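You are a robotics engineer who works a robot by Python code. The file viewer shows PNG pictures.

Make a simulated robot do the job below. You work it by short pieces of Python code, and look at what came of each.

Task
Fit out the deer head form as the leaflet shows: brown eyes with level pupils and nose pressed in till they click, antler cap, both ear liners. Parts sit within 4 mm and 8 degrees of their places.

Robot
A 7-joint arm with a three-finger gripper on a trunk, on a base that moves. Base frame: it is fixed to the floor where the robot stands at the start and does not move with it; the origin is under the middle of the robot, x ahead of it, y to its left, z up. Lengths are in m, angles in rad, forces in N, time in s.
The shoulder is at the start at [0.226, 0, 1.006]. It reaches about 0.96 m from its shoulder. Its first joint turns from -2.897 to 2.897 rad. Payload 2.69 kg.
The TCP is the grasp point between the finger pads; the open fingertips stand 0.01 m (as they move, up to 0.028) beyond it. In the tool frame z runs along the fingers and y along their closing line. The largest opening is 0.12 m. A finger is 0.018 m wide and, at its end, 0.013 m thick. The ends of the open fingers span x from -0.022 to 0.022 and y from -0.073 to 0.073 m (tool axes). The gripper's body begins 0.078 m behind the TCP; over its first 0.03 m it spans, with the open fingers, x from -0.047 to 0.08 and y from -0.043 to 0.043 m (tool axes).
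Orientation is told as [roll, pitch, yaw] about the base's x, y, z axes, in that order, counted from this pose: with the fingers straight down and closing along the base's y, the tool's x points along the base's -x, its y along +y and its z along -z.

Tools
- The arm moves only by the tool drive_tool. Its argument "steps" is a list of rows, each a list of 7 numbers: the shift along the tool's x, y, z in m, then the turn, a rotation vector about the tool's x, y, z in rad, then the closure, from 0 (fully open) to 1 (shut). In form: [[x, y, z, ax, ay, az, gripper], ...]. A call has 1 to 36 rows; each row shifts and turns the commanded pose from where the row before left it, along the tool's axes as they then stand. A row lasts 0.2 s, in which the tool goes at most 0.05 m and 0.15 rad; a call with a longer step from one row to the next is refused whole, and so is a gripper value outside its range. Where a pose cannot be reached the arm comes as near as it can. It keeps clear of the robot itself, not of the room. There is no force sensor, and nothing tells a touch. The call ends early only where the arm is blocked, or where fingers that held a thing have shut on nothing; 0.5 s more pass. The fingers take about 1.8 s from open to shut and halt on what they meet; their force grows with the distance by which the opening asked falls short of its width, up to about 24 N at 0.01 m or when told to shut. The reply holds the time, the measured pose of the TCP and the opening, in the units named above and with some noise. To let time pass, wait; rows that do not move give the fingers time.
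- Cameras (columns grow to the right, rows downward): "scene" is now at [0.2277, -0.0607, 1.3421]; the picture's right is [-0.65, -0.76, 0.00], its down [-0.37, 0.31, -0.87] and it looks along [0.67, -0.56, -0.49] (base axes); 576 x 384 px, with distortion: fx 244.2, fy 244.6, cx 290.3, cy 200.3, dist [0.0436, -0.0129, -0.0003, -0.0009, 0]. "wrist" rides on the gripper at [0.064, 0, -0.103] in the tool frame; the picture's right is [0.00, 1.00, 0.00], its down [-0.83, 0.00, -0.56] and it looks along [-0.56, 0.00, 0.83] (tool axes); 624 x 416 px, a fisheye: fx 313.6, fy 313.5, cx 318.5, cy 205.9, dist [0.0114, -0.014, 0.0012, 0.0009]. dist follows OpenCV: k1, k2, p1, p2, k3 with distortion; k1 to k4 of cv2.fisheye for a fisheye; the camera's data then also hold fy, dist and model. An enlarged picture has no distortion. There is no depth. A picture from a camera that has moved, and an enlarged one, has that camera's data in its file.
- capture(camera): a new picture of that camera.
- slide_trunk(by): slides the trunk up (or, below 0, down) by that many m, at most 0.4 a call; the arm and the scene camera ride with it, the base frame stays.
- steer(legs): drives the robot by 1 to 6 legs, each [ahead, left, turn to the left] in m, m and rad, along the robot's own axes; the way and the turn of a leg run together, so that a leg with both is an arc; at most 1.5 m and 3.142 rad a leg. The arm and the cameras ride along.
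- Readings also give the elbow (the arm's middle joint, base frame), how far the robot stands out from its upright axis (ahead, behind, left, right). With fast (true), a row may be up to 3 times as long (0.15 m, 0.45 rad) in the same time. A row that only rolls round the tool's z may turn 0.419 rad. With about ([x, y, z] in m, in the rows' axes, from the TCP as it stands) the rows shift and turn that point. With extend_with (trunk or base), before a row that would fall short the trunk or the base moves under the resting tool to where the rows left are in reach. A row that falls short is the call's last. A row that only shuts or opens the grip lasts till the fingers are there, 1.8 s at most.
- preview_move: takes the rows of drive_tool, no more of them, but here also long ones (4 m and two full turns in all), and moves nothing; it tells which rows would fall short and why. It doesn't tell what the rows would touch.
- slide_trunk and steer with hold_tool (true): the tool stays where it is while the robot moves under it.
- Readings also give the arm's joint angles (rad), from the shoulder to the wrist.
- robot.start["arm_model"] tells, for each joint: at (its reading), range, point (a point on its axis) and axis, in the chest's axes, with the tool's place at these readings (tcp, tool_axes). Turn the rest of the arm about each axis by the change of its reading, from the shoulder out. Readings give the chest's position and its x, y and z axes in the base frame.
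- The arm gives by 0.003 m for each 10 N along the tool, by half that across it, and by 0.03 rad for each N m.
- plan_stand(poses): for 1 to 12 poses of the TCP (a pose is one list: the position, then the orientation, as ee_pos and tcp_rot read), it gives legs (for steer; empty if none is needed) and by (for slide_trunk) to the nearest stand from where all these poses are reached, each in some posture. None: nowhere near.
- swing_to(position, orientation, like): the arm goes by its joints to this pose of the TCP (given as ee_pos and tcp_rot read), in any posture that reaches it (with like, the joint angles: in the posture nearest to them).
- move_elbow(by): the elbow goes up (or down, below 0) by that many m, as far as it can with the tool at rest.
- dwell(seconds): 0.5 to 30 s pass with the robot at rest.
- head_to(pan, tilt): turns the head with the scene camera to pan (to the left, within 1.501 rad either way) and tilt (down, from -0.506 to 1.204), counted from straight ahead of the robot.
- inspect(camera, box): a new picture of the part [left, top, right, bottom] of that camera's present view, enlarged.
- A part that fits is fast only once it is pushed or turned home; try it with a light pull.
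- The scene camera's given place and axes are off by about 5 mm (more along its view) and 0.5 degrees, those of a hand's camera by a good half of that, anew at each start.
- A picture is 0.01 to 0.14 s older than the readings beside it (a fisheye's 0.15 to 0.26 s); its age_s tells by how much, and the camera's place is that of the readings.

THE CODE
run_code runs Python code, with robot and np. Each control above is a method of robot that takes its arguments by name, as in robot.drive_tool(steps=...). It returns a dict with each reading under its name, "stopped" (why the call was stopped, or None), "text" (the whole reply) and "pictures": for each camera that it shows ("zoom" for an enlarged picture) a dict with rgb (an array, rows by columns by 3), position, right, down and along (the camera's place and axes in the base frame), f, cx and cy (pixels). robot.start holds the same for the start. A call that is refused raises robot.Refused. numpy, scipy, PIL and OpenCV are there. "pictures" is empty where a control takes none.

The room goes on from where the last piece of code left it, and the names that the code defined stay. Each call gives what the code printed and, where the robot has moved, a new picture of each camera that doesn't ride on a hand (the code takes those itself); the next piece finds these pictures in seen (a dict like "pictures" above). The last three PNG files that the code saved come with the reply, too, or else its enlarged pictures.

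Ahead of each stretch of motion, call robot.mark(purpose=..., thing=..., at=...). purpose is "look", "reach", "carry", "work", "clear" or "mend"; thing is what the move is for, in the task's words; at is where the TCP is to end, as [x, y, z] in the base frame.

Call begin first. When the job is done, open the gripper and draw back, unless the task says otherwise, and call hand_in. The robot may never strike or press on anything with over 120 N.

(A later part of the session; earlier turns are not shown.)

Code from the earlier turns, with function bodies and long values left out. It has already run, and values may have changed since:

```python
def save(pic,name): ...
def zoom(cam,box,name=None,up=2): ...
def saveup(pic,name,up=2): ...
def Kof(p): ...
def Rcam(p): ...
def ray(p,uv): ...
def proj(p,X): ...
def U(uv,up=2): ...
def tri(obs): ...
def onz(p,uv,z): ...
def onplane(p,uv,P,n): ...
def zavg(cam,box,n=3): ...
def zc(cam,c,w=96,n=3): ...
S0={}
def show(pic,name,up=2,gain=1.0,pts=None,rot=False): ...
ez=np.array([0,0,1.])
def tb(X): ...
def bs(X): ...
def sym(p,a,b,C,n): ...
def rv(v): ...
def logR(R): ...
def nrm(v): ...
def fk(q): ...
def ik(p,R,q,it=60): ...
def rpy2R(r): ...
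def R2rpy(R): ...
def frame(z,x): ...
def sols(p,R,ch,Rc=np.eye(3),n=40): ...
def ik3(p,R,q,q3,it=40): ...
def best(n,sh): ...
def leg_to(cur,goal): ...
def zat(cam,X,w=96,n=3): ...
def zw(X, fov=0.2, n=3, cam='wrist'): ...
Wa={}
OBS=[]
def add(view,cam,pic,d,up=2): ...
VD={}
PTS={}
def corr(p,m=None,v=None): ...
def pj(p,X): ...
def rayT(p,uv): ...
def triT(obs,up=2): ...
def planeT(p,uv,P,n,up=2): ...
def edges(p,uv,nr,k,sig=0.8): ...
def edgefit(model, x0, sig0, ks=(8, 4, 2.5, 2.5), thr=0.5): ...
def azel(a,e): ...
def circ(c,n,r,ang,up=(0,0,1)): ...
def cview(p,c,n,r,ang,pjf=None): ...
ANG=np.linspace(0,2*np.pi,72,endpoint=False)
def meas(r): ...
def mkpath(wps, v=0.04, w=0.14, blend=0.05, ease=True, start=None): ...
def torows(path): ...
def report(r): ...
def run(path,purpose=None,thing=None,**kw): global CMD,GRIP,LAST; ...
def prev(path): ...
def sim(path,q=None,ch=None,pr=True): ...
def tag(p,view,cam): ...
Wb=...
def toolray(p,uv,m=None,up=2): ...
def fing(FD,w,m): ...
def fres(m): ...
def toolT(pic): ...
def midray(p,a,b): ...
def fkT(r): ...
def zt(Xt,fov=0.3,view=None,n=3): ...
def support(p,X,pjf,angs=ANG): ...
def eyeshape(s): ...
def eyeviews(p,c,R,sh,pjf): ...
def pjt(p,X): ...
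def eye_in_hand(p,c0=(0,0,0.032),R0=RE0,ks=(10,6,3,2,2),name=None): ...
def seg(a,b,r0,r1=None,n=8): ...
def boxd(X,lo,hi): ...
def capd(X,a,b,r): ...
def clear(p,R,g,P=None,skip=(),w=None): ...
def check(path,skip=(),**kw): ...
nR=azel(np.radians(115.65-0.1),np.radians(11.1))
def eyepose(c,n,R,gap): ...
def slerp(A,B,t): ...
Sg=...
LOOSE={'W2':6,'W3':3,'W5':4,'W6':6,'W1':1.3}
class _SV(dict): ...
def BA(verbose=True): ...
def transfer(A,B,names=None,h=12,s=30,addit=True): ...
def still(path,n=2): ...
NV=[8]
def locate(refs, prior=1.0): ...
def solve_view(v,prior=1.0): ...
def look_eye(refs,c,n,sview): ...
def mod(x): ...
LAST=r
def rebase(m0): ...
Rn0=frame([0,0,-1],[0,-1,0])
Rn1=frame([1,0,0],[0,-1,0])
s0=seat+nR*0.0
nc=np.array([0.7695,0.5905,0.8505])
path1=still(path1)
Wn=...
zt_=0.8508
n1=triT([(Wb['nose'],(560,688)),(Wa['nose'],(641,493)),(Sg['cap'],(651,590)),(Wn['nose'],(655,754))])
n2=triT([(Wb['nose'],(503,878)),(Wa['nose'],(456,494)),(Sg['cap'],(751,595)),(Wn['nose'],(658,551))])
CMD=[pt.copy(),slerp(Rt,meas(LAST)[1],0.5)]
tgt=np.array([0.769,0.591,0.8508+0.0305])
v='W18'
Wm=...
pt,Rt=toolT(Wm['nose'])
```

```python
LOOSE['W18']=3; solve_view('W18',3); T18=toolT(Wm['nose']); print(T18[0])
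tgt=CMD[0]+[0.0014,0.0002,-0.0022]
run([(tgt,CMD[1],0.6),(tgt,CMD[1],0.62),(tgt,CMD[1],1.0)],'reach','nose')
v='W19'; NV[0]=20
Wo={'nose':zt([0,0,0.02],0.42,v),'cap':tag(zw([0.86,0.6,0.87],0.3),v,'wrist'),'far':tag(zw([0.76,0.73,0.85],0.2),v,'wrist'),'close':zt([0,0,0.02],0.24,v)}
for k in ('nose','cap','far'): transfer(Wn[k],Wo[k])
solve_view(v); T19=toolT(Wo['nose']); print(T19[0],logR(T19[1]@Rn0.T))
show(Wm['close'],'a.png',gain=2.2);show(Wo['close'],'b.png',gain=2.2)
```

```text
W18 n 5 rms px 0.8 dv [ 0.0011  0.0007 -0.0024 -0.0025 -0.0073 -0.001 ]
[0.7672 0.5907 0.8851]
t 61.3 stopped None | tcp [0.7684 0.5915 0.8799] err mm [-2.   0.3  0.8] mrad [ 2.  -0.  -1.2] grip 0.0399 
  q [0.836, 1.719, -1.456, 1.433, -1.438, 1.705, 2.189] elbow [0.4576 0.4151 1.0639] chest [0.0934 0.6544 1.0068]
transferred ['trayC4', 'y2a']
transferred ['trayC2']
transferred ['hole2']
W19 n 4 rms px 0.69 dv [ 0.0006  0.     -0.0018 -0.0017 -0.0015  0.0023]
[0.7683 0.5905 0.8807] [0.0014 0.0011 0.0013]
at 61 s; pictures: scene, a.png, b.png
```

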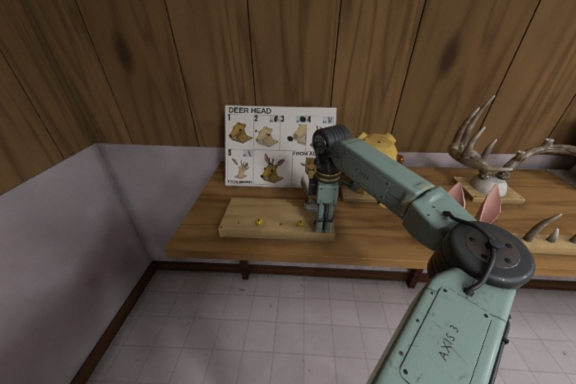

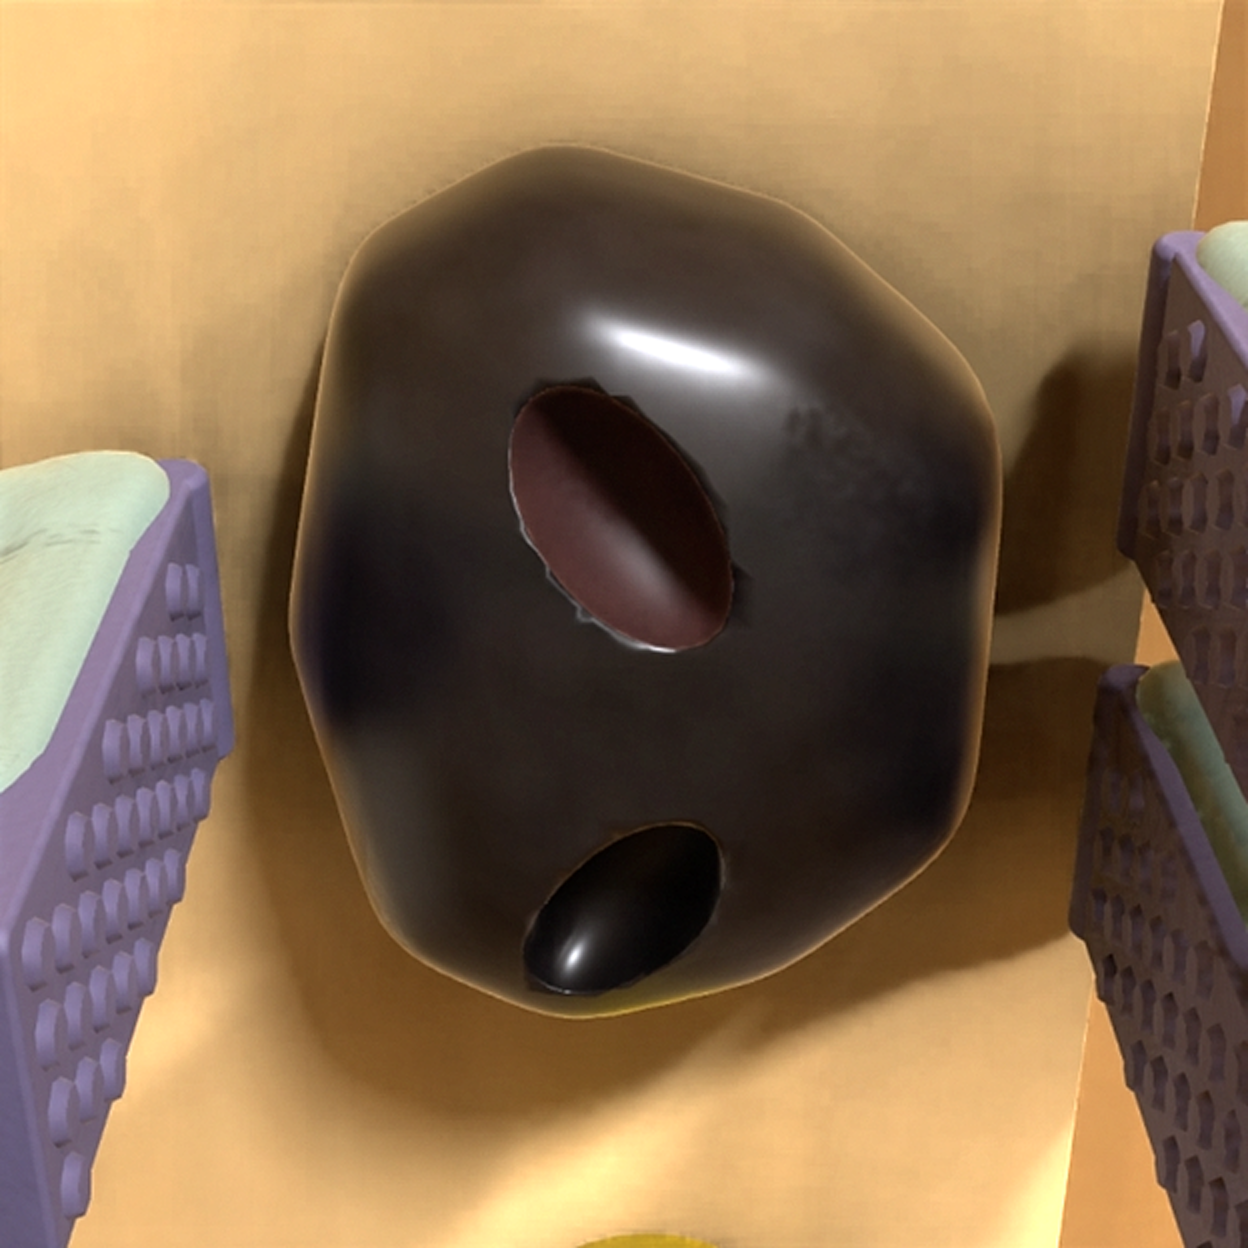

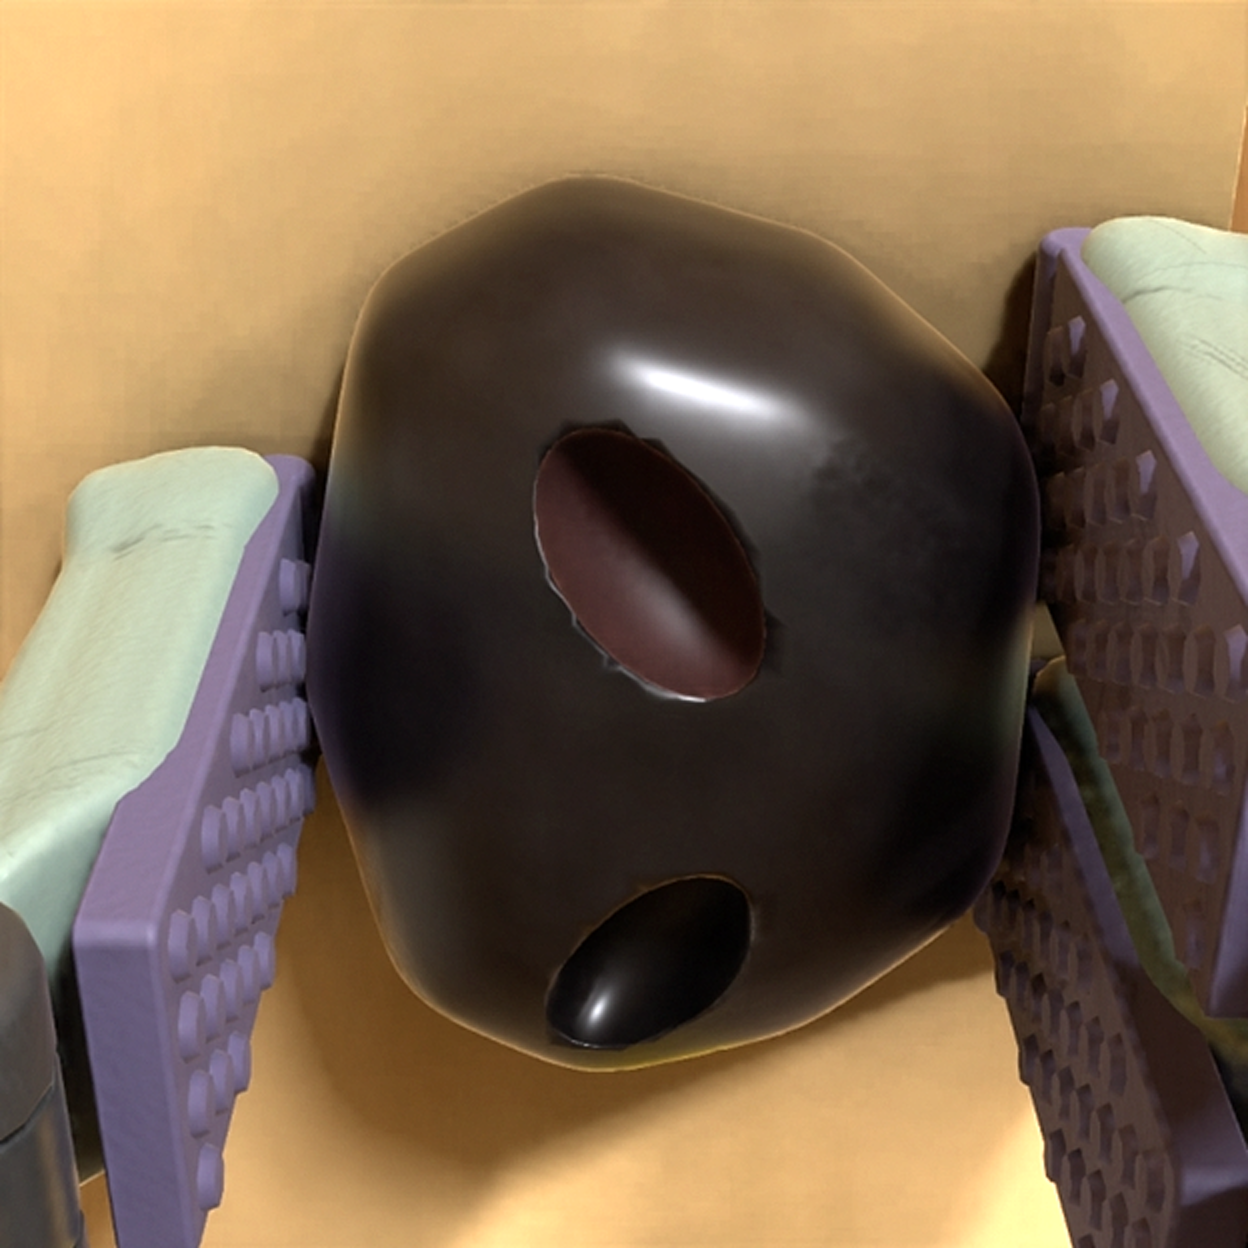

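```python
p0=CMD[0].copy()
run(still([(p0+[0,0,0.008],CMD[1],1.0)]+mkpath([(p0+[0,0,0.04],None,None),(p0+[-0.012,0,0.11],None,None)],v=0.028,blend=0.015,start=(p0+[0,0,0.008],CMD[1],1.0))),'carry','nose')
v='W20'; NV[0]=21
Wp={'hole':tag(zw([0.768,0.585,0.85],0.2),v,'wrist'),'close':zt([0,0,0.02],0.24,v),'cap':tag(zw([0.86,0.6,0.87],0.3),v,'wrist')}
transfer(Wn['nose'],Wp['hole'],['trayC4']); transfer(Wn['cap'],Wp['cap'])
show(Wp['hole'],'a.png',gain=1.6);show(Wp['close'],'b.png',gain=2.2); print(Wp['close']['cx'],Wp['close']['cy'],Wo['close']['cx'],Wo['close']['cy'])
```

```text
t 63.0 stopped None | tcp [0.7557 0.5915 0.9905] err mm [-2.7  0.3  1.4] mrad [ 2.  -0.  -1.2] grip 0.0399 
  q [0.826, 1.901, -1.388, 1.344, -1.279, 1.815, 2.155] elbow [0.4478 0.4277 1.1301] chest [0.0934 0.6544 1.0068]
transferred ['trayC4']
transferred ['trayC2', 'trayS2']
311.8 456.9 311.8 456.9
at 63 s; pictures: scene, a.png, b.png
```

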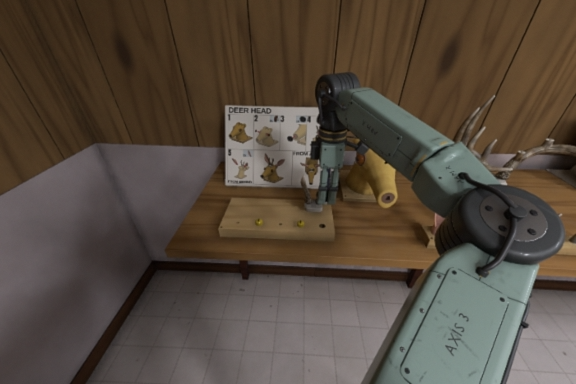

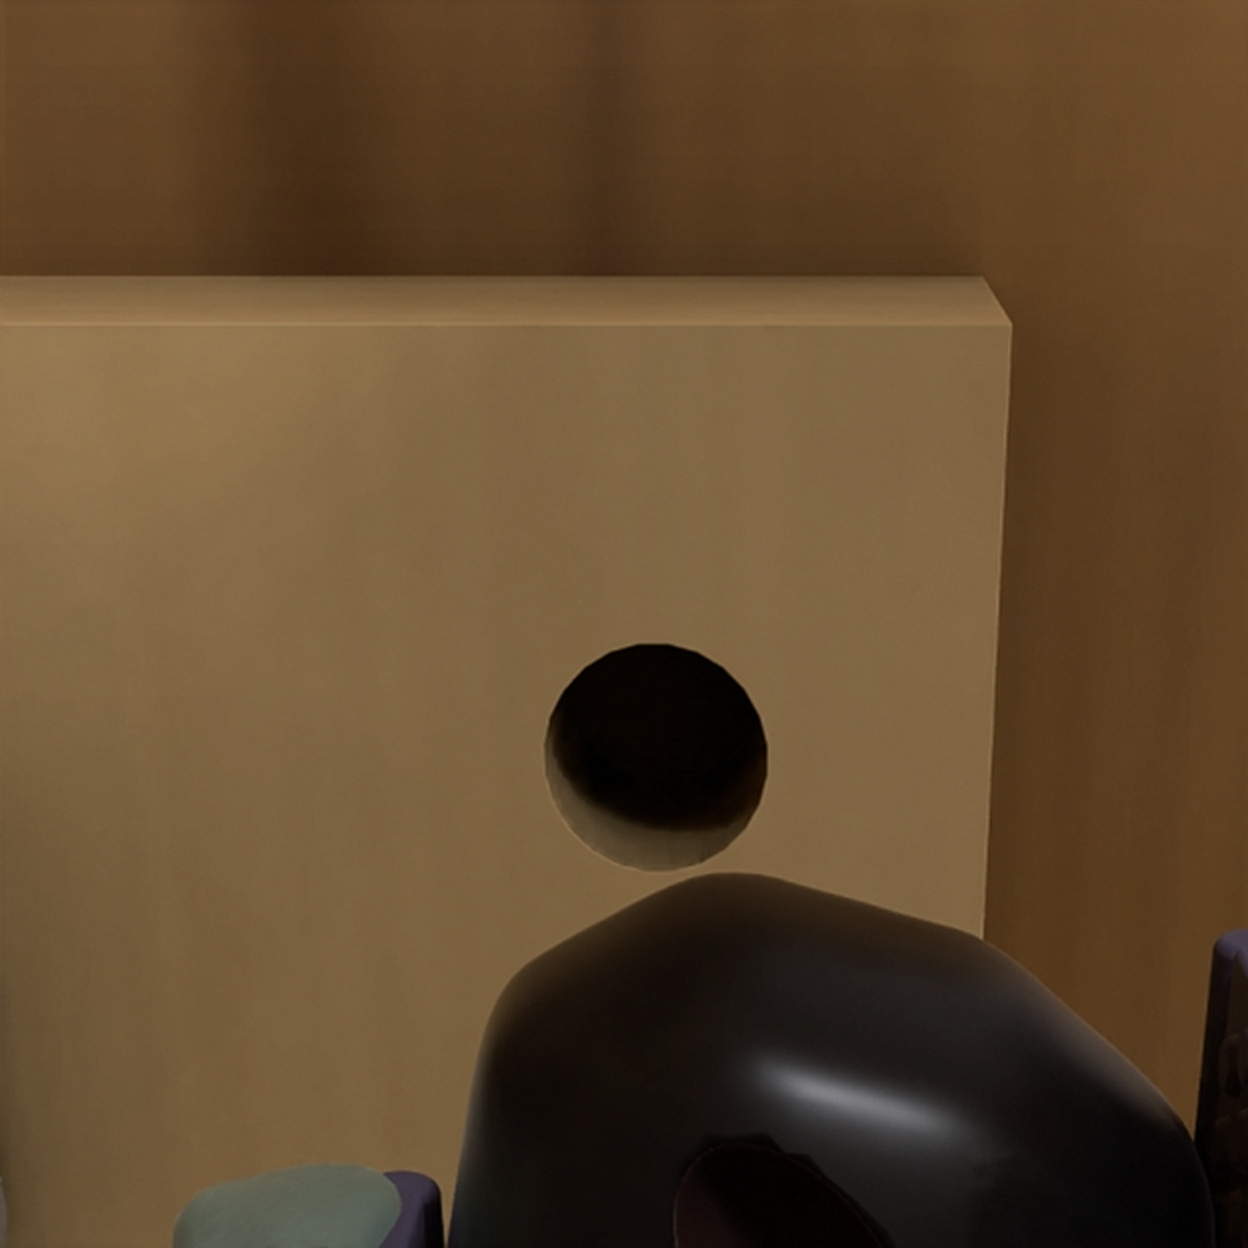

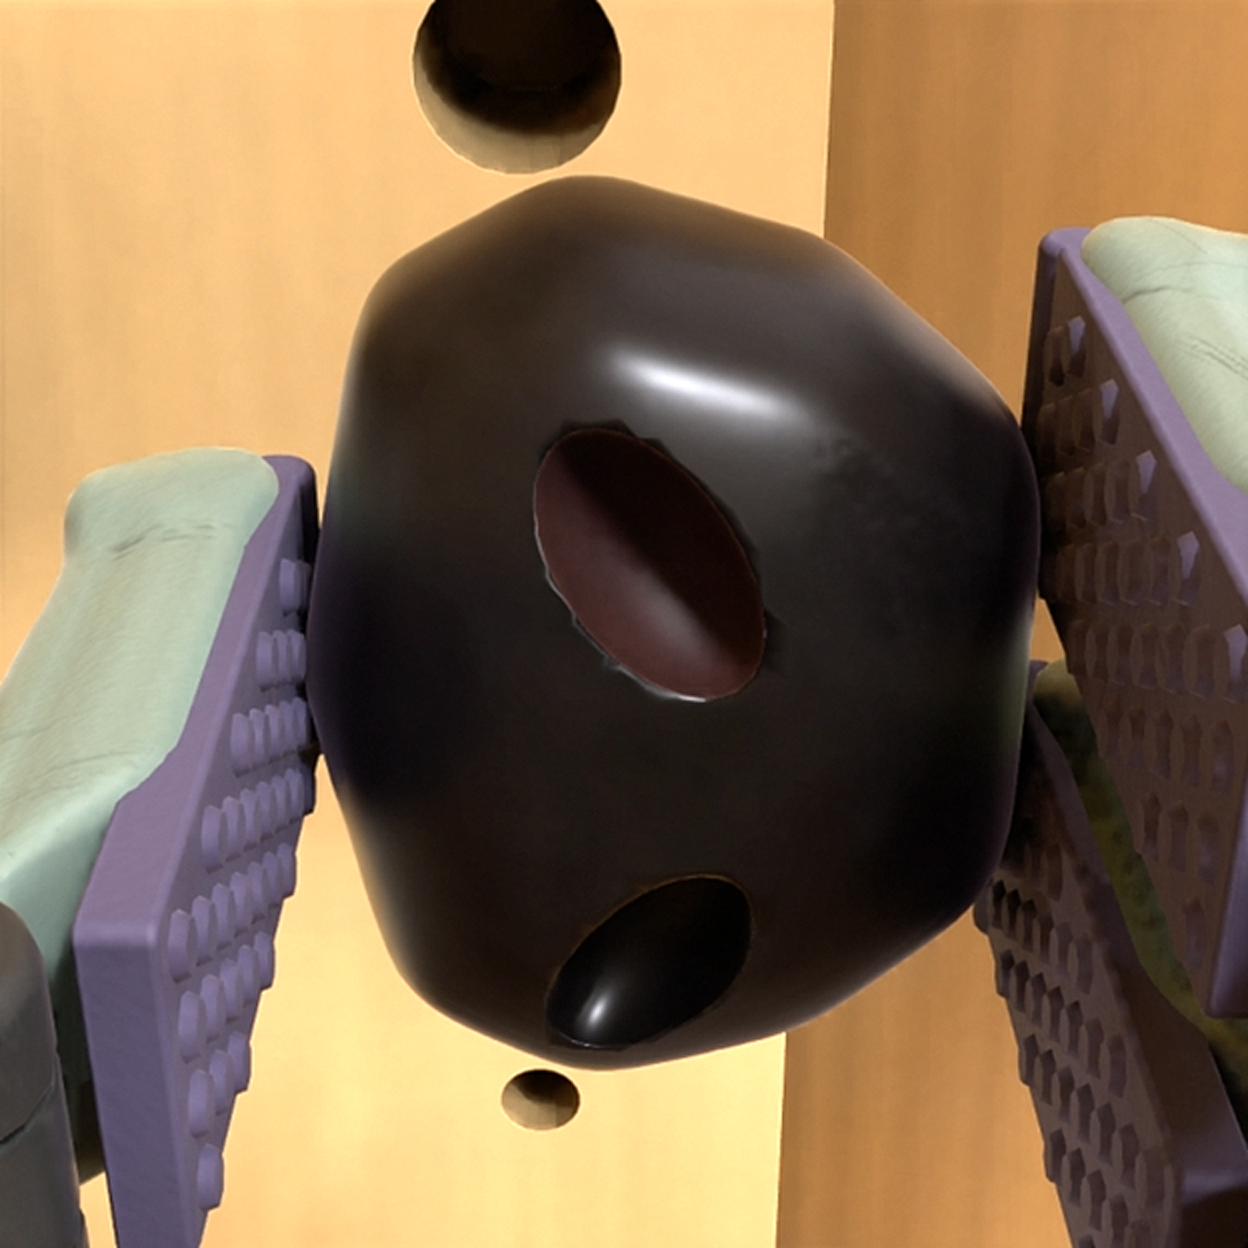

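```python
add(v,'wrist',Wp['close'],dict(hole2=(540.5,1099.5)))
add('W18','wrist',Wm['close'],dict(no1=(621,519),no2=(623,908))); add('W17','wrist',Wn['nose'],dict(no1=(658,551),no2=(655,754)))
add('W1','wrist',Wa['nose'],dict(no2=(641,493),no1=(456,494))); add('W2','wrist',Wb['nose'],dict(no2=(560,688),no1=(503,878)))
OBS[:]=[o for o in OBS if not(o[0] in('W18','W19') and o[3] in ('y2a','y2b'))]
add('W18','wrist',Wm['nose'],dict(y2a=(692,1086),y2b=(583,1086)))
BA(['trayC4','hole2','no1','no2'])
T19=toolT(Wo['nose']); print(T19[0])
hc=planeT(Wp['hole'],(656,757.5),[0,0,0.8509],ez); print('hole',hc)
for n,uv in (('no1',(650,565)),('no2',(649,961))): print('shift',planeT(Wo['close'],uv,PTS[n],ez)-PTS[n])
NC=T19[1].T@(hc-T19[0]); print('peg base in tool',NC)
def mod(x): return [cview(p,x[:3],[-1,0,0],x[3],ANG) for p in (Sg['nose'],S0['nose'],Wa['snout'])]
NS=np.mean([PTS[k] for k in ('nTL','nTR','nBL','nBR')],0); x=edgefit(mod,np.r_[NS,0.018],[.001,.001,.001,.002],ks=(4,3,2)); print(NS,x); NDISC=x
CMD=[meas(LAST)[0],CMD[1]]
preN=NS+[-0.085,0,0]-Rn1@NC
p2=mkpath([((CMD[0]+preN)/2+[0.0,0,0.005],slerp(Rn0,Rn1,0.5),1),(preN,Rn1,1)],w=0.148); check(p2); prev(p2+[(NS-Rn1@NC+[0.007,0,0],Rn1,1)])
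```

```text
cost 133.2 dof 327 scene [ 0.0013 -0.0023 -0.0024  0.0011 -0.0011 -0.0053] wrist [-0.0025 -0.0019  0.0026 -0.0048  0.002   0.0044] sd [0.0002 0.0003 0.0005 0.001  0.001  0.0012]
worst [('S0', 'LE4', 0.94), ('S1', 'hFR', 0.65), ('S14', 'RE4', 0.6), ('S0', 'hFR', 0.53), ('S13', 'trayC4', 0.51)]
hole2 [0.7678 0.7159 0.8509] [0.0004 0.0004 0.0005]
trayC4 [0.7381 0.5561 0.851 ] [0.0004 0.0004 0.0006]
no1 [0.7699 0.5792 0.8717] [0.0003 0.0004 0.0005]
no2 [0.77   0.6029 0.8717] [0.0003 0.0004 0.0005]
[0.7685 0.5907 0.8805]
hole [0.7679 0.5909 0.8509]
shift [-0.0005  0.0001  0.    ]
shift [-0.0006  0.0001  0.    ]
peg base in tool [-0.0002  0.0005  0.0296]
edgefit n 216 median px 0.36 inl 0.86
[0.7862 0.4158 0.9461] [0.7865 0.4158 0.9461 0.0182]
[0.752 0.584 0.989]  [ 0.89  1.9  -1.36  1.44 -1.31  1.75  2.17] el [0.43 0.41 1.13] [('ant', 0.047, 'fing'), ('head', 0.135, 'fing')]
[0.745 0.569 0.986]  [ 1.02  1.88 -1.32  1.6  -1.37  1.64  2.21] el [0.4  0.38 1.12] [('ant', 0.052, 'fing'), ('head', 0.121, 'fing')]
[0.737 0.553 0.983]  [ 1.14  1.85 -1.29  1.75 -1.45  1.52  2.24] el [0.37 0.36 1.12] [('ant', 0.058, 'fing'), ('head', 0.107, 'fing')]
[0.73  0.538 0.98 ]  [ 1.25  1.81 -1.26  1.88 -1.54  1.41  2.27] el [0.34 0.34 1.1 ] [('ant', 0.068, 'fing'), ('head', 0.095, 'fing')]
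[0.723 0.523 0.977]  [ 1.36  1.76 -1.25  2.01 -1.66  1.31  2.3 ] el [0.3  0.32 1.09] [('ant', 0.08, 'fing'), ('head', 0.084, 'fing')]
[0.716 0.508 0.973]  [ 1.46  1.7  -1.25  2.12 -1.78  1.2   2.32] el [0.27 0.3  1.06] [('head', 0.075, 'fing'), ('ant', 0.095, 'fing')]
[0.708 0.493 0.969]  [ 1.55  1.62 -1.27  2.21 -1.93  1.1   2.34] el [0.23 0.3  1.04] [('head', 0.068, 'fing'), ('ant', 0.11, 'fing')]
[0.701 0.477 0.965]  [ 1.64  1.53 -1.3   2.28 -2.09  1.    2.35] el [0.2  0.29 1.  ] [('head', 0.065, 'fing'), ('ant', 0.127, 'fing')]
[0.694 0.462 0.961]  [ 1.73  1.42 -1.35  2.34 -2.25  0.9   2.34] el [0.17 0.3  0.96] [('head', 0.065, 'fing'), ('ant', 0.145, 'fing')]
[0.687 0.447 0.956]  [ 1.81  1.3  -1.41  2.36 -2.4   0.78  2.31] el [0.14 0.31 0.91] [('head', 0.068, 'fing'), ('earA', 0.131, 'fing')]
[0.679 0.432 0.951]  [ 1.9   1.17 -1.47  2.37 -2.52  0.63  2.25] el [0.12 0.33 0.87] [('head', 0.074, 'fing'), ('earA', 0.119, 'fing')]
[0.674 0.421 0.948]  [ 1.96  1.09 -1.52  2.35 -2.59  0.52  2.21] el [0.11 0.34 0.84] [('head', 0.08, 'fing'), ('earA', 0.11, 'fing')]
[0.672 0.416 0.947]  [ 1.98  1.05 -1.55  2.34 -2.62  0.46  2.19] el [0.1  0.35 0.83] [('head', 0.082, 'fing'), ('earA', 0.107, 'fing')]
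every row is in reach
at 63 s; pictures: scene
```

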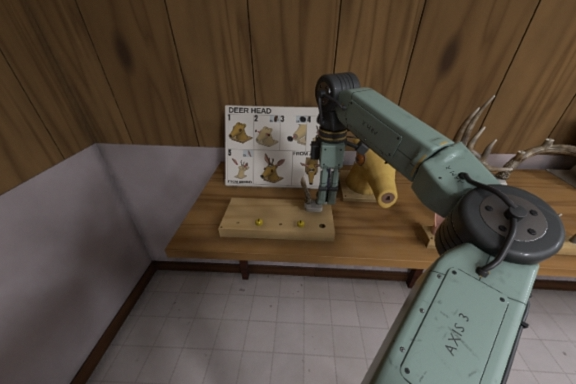

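```python
NC=np.array([-0.0003,0.00105,0.0296])
preN=NS+[-0.05,0,0]-Rn1@NC
p2=still(mkpath([((CMD[0]+preN)/2+[-0.012,0,0.005],slerp(Rn0,Rn1,0.5),1),(preN,Rn1,1)],w=0.148))
run(p2,'carry','nose')
v='W21'; NV[0]=22
wf=tag(robot.capture(camera='wrist')['pictures']['wrist'],v,'wrist'); show(wf,'a.png',gain=1.4)
Wq={'close':zt([0,0,0.04],0.3,v)}; show(Wq['close'],'b.png',gain=1.6,pts=pj(Wq['close'],circ(NS,[-1,0,0],0.0182,ANG)))
s=tag(zat('scene',NS+[-0.03,0,0],64),'S21','scene'); Sq=s; p,R=meas(LAST); show(s,'c.png',gain=1.5,pts=pj(s,[NS,p+R@NC,p+R@(NC+[0,0,0.015])]))
```

```text
t 66.1 stopped None | tcp [0.7059 0.4168 0.9466] err mm [-0.7  1.2 -0.5] mrad [ 7.   6.8 -0.2] grip 0.0399 
  q [1.857, 1.007, -1.48, 2.262, -2.616, 0.503, 2.154] elbow [0.1427 0.3514 0.8151] chest [0.0934 0.653  1.0075]
at 66 s; pictures: scene, a.png, b.png, c.png
```

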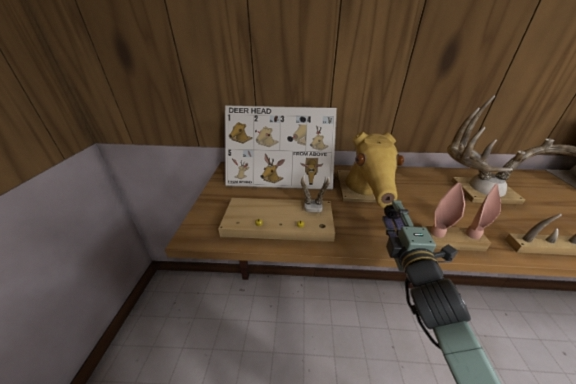

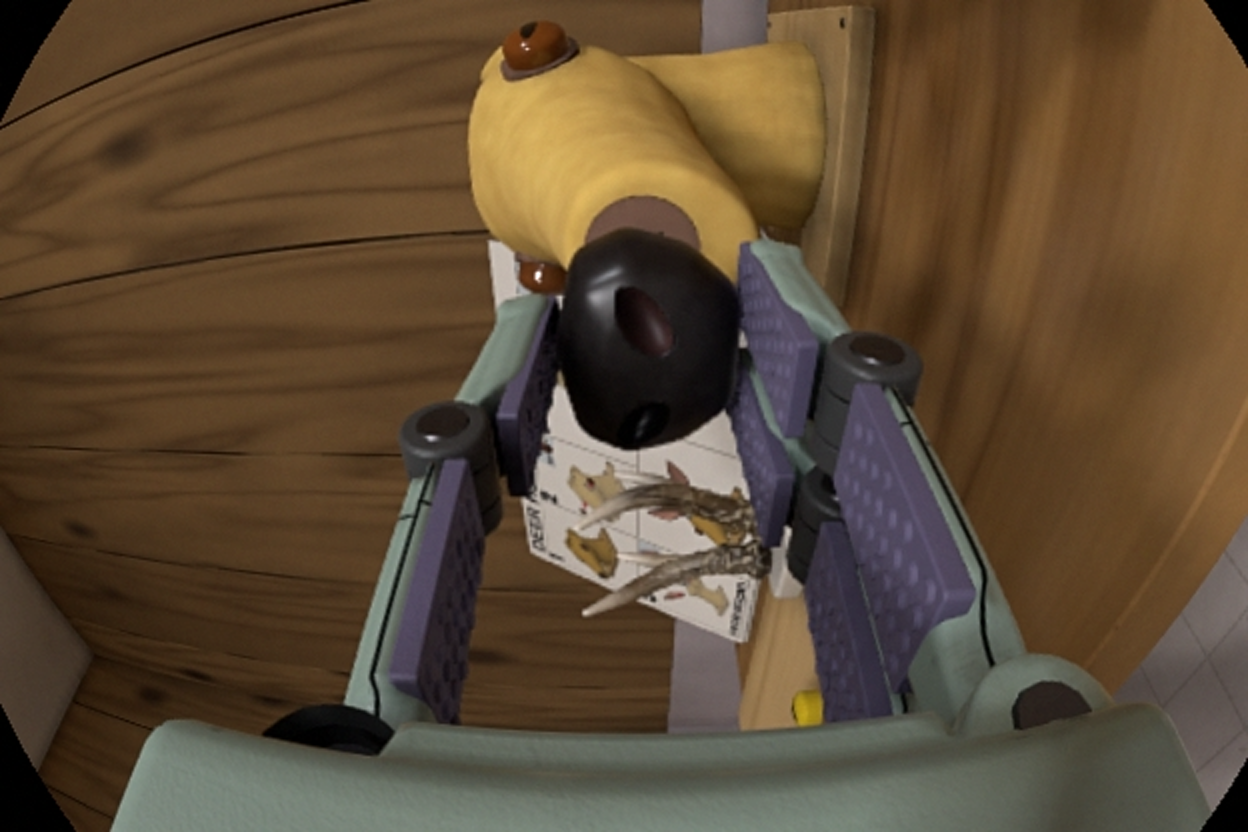

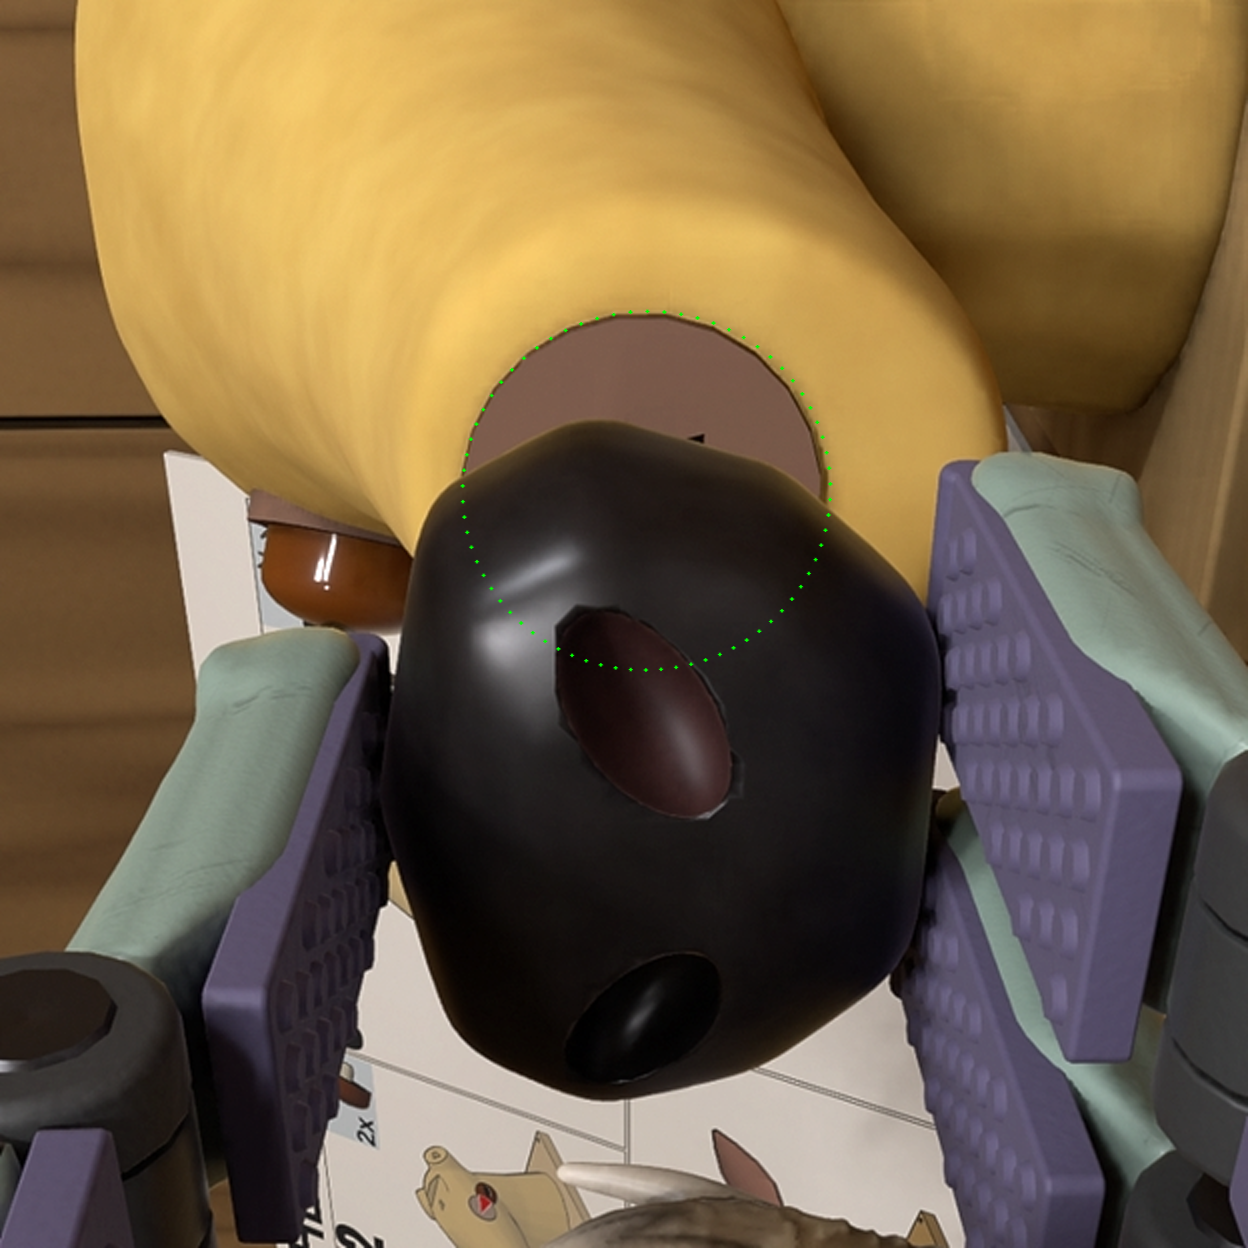

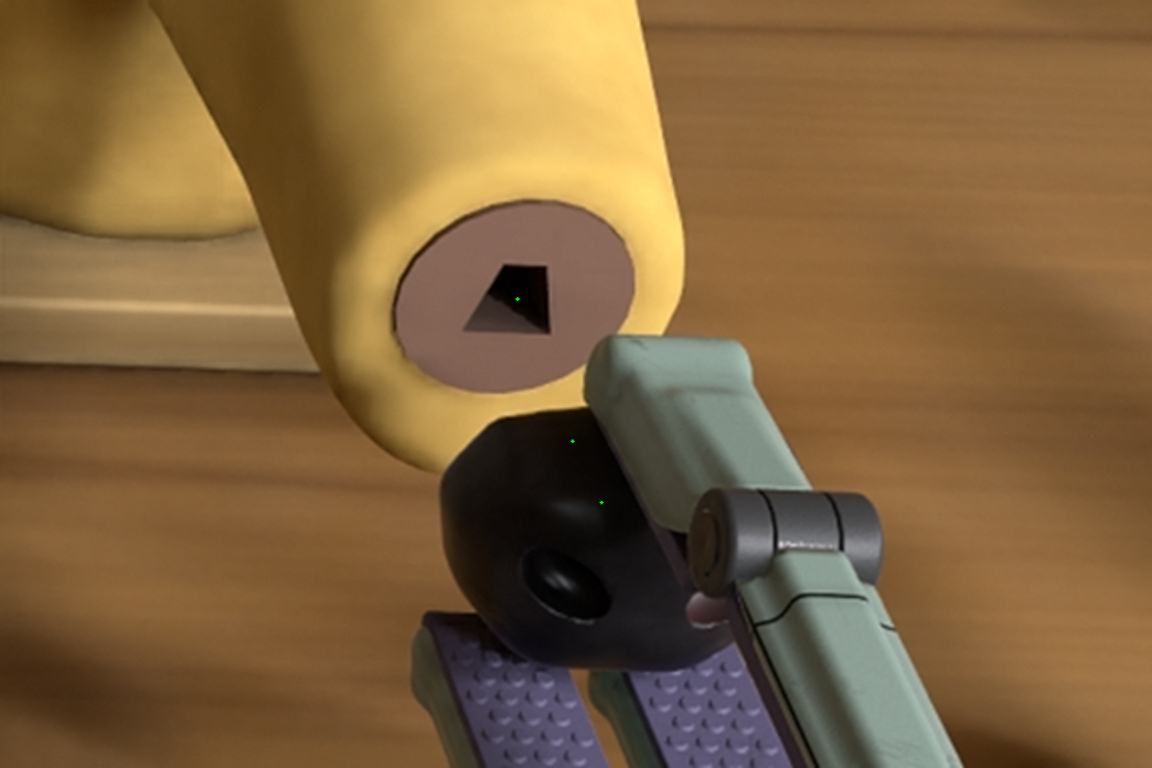

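```python
Wq['ant']=tag(zw([0.85,0.61,0.95],0.25),v,'wrist'); Wq['board']=tag(zw([0.95,0.35,0.89],0.33),v,'wrist')
show(Wq['ant'],'a.png',gain=1.6,pts=pj(Wq['ant'],[PTS[k] for k in ('antL','antR','antLb','antRb')])); show(Wq['board'],'b.png',gain=1.6,pts=pj(Wq['board'],[PTS[k] for k in ('hFR','hBR')]))
```

```text
at 66 s; pictures: a.png, b.png
```

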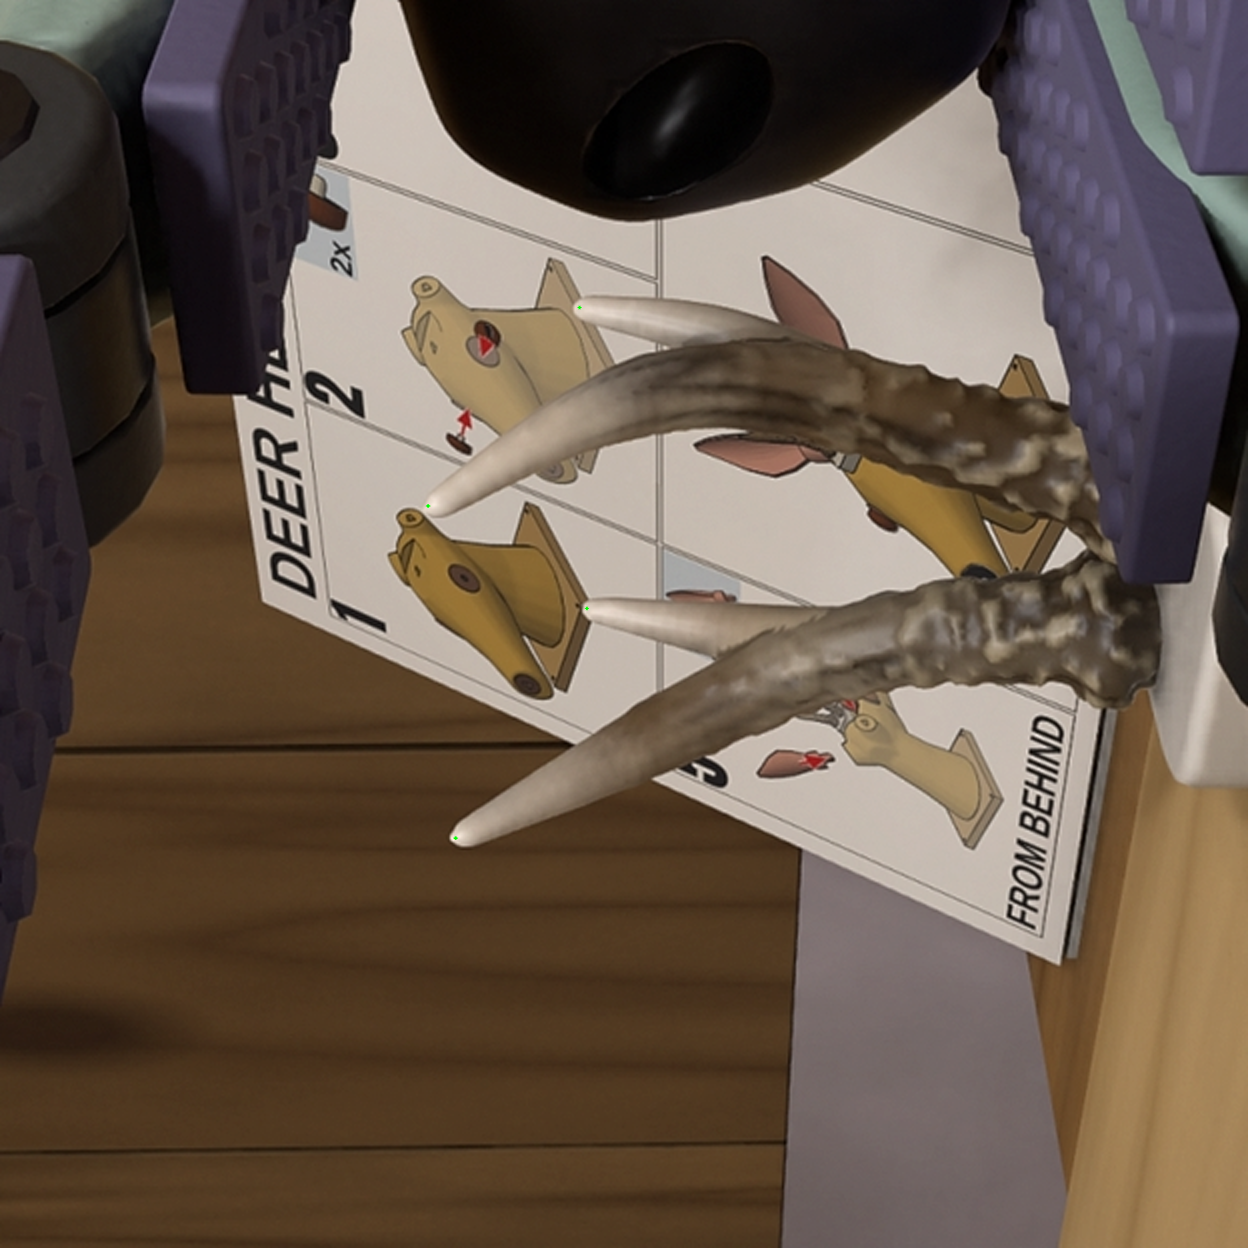

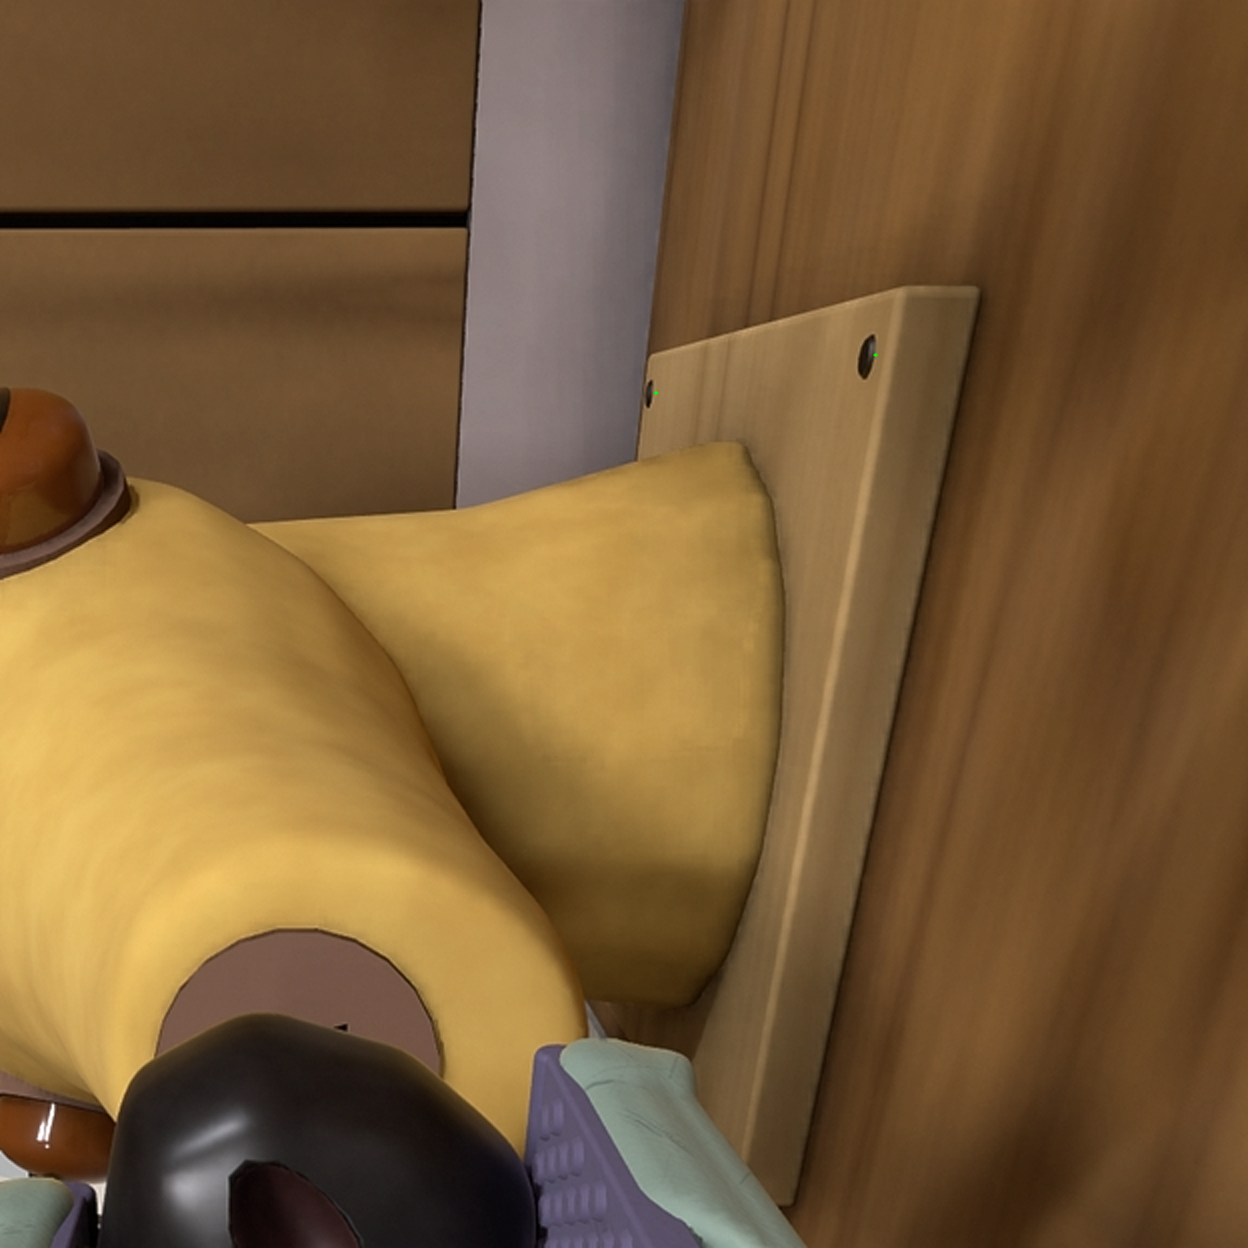

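```python
add(v,'wrist',Wq['ant'],dict(antL=(451,840),antR=(425,510),antLb=(582,608),antRb=(573,307)))
add(v,'wrist',Wq['board'],dict(hFR=(867.5,357),hBR=(649.5,394)))
add(v,'wrist',Wq['close'],dict(nBR=(704.5,434)))
add('S21','scene',Sq,dict(nTL=(503,264),nTR=(547,266),nBR=(551,334.5),nBL=(462,331)))
BA(['nBR','nTL']); NS=np.mean([PTS[k] for k in ('nTL','nTR','nBL','nBR')],0)
pt,Rt=toolT(Wq['close']); print(pt,logR(Rt@Rn1.T),VD[v]); print('socket - peg',(NS-pt-Rt@NC)*1e3)
print(toolray(Wo['close'],(650,565))[1],toolray(Wq['close'],(645,714))[1],toolray(Wo['close'],(649,961))[1],toolray(Wq['close'],(643.5,1018))[1])
RN=T19[1].T@Rn0   # nose's turn in the hand
Rgoal=Rn1@RN.T
CMD=[pt.copy(),Rt.copy()]
tgt=NS+[-0.019,0,0]-Rgoal@NC
run(still(mkpath([(tgt,Rgoal,None)],v=0.016)),'carry','nose')
REF_N=[(Wq['ant'],[0.85,0.61,0.96],0.22),(Wq['board'],[0.95,0.35,0.89],0.33)]
def look_nose(sv):
    pics=locate(REF_N); v=pics[0]['view']; w=zt([0,0,0.04],0.3,v)
    ob=[o for o in OBS if o[0]==v]
    pt,Rt=toolT(w); print('tool',pt,logR(Rt@Rgoal.T),'socket - peg',(NS-pt-Rt@NC)*1e3)
    show(w,'a.png',gain=1.6,pts=pj(w,circ(NS,[-1,0,0],0.018,ANG)))
    s=tag(zat('scene',NS+[-0.02,0,0],56),sv,'scene'); show(s,'b.png',gain=1.5)
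    return pt,Rt,w,s
pt,Rt,w,s=look_nose('S22')
```

```text
cost 140.4 dof 349 scene [ 0.001  -0.0022 -0.0026  0.0013 -0.0007 -0.0051] wrist [-0.0026 -0.0019  0.0025 -0.0046  0.0024  0.0048] sd [0.0002 0.0003 0.0004 0.0009 0.0009 0.001 ]
worst [('S0', 'LE4', 0.95), ('S1', 'hFR', 0.63), ('S14', 'RE4', 0.61), ('S0', 'hFR', 0.53), ('S13', 'trayC4', 0.5)]
nTL [0.7861 0.4192 0.9526] [0.0004 0.0004 0.0004]
nBR [0.7861 0.409  0.9398] [0.0004 0.0004 0.0004]
[0.7059 0.4159 0.9463] [0.0006 0.0068 0.0006] [ 0.0004 -0.0001 -0.0002  0.0003  0.0007  0.0012]
socket - peg [50.6504 -0.3934  1.1955]
[-0.4368  0.0135  0.8995] [-0.4352  0.0141  0.9002] [-0.5753  0.0124  0.8179] [-0.5747  0.0127  0.8183]
t 67.1 stopped None | tcp [0.7384 0.4156 0.9462] err mm [ 0.9  0.1 -1.1] mrad [-1.7 -2.8  2.3] grip 0.0399 
  q [1.738, 0.937, -1.396, 2.18, -2.587, 0.534, 2.047] elbow [0.1782 0.3591 0.7967] chest [0.0931 0.6547 1.0054]
transferred ['antL']
transferred ['hFR', 'hBR']
W22 n 3 rms px 0.08 dv [ 0.0017  0.0001  0.0011 -0.0001  0.0012  0.0013]
tool [0.7384 0.4155 0.9454] [-0.0052 -0.0018  0.0018] socket - peg [18.1402  0.0054  1.8278]
at 67 s; pictures: scene, a.png, b.png
```

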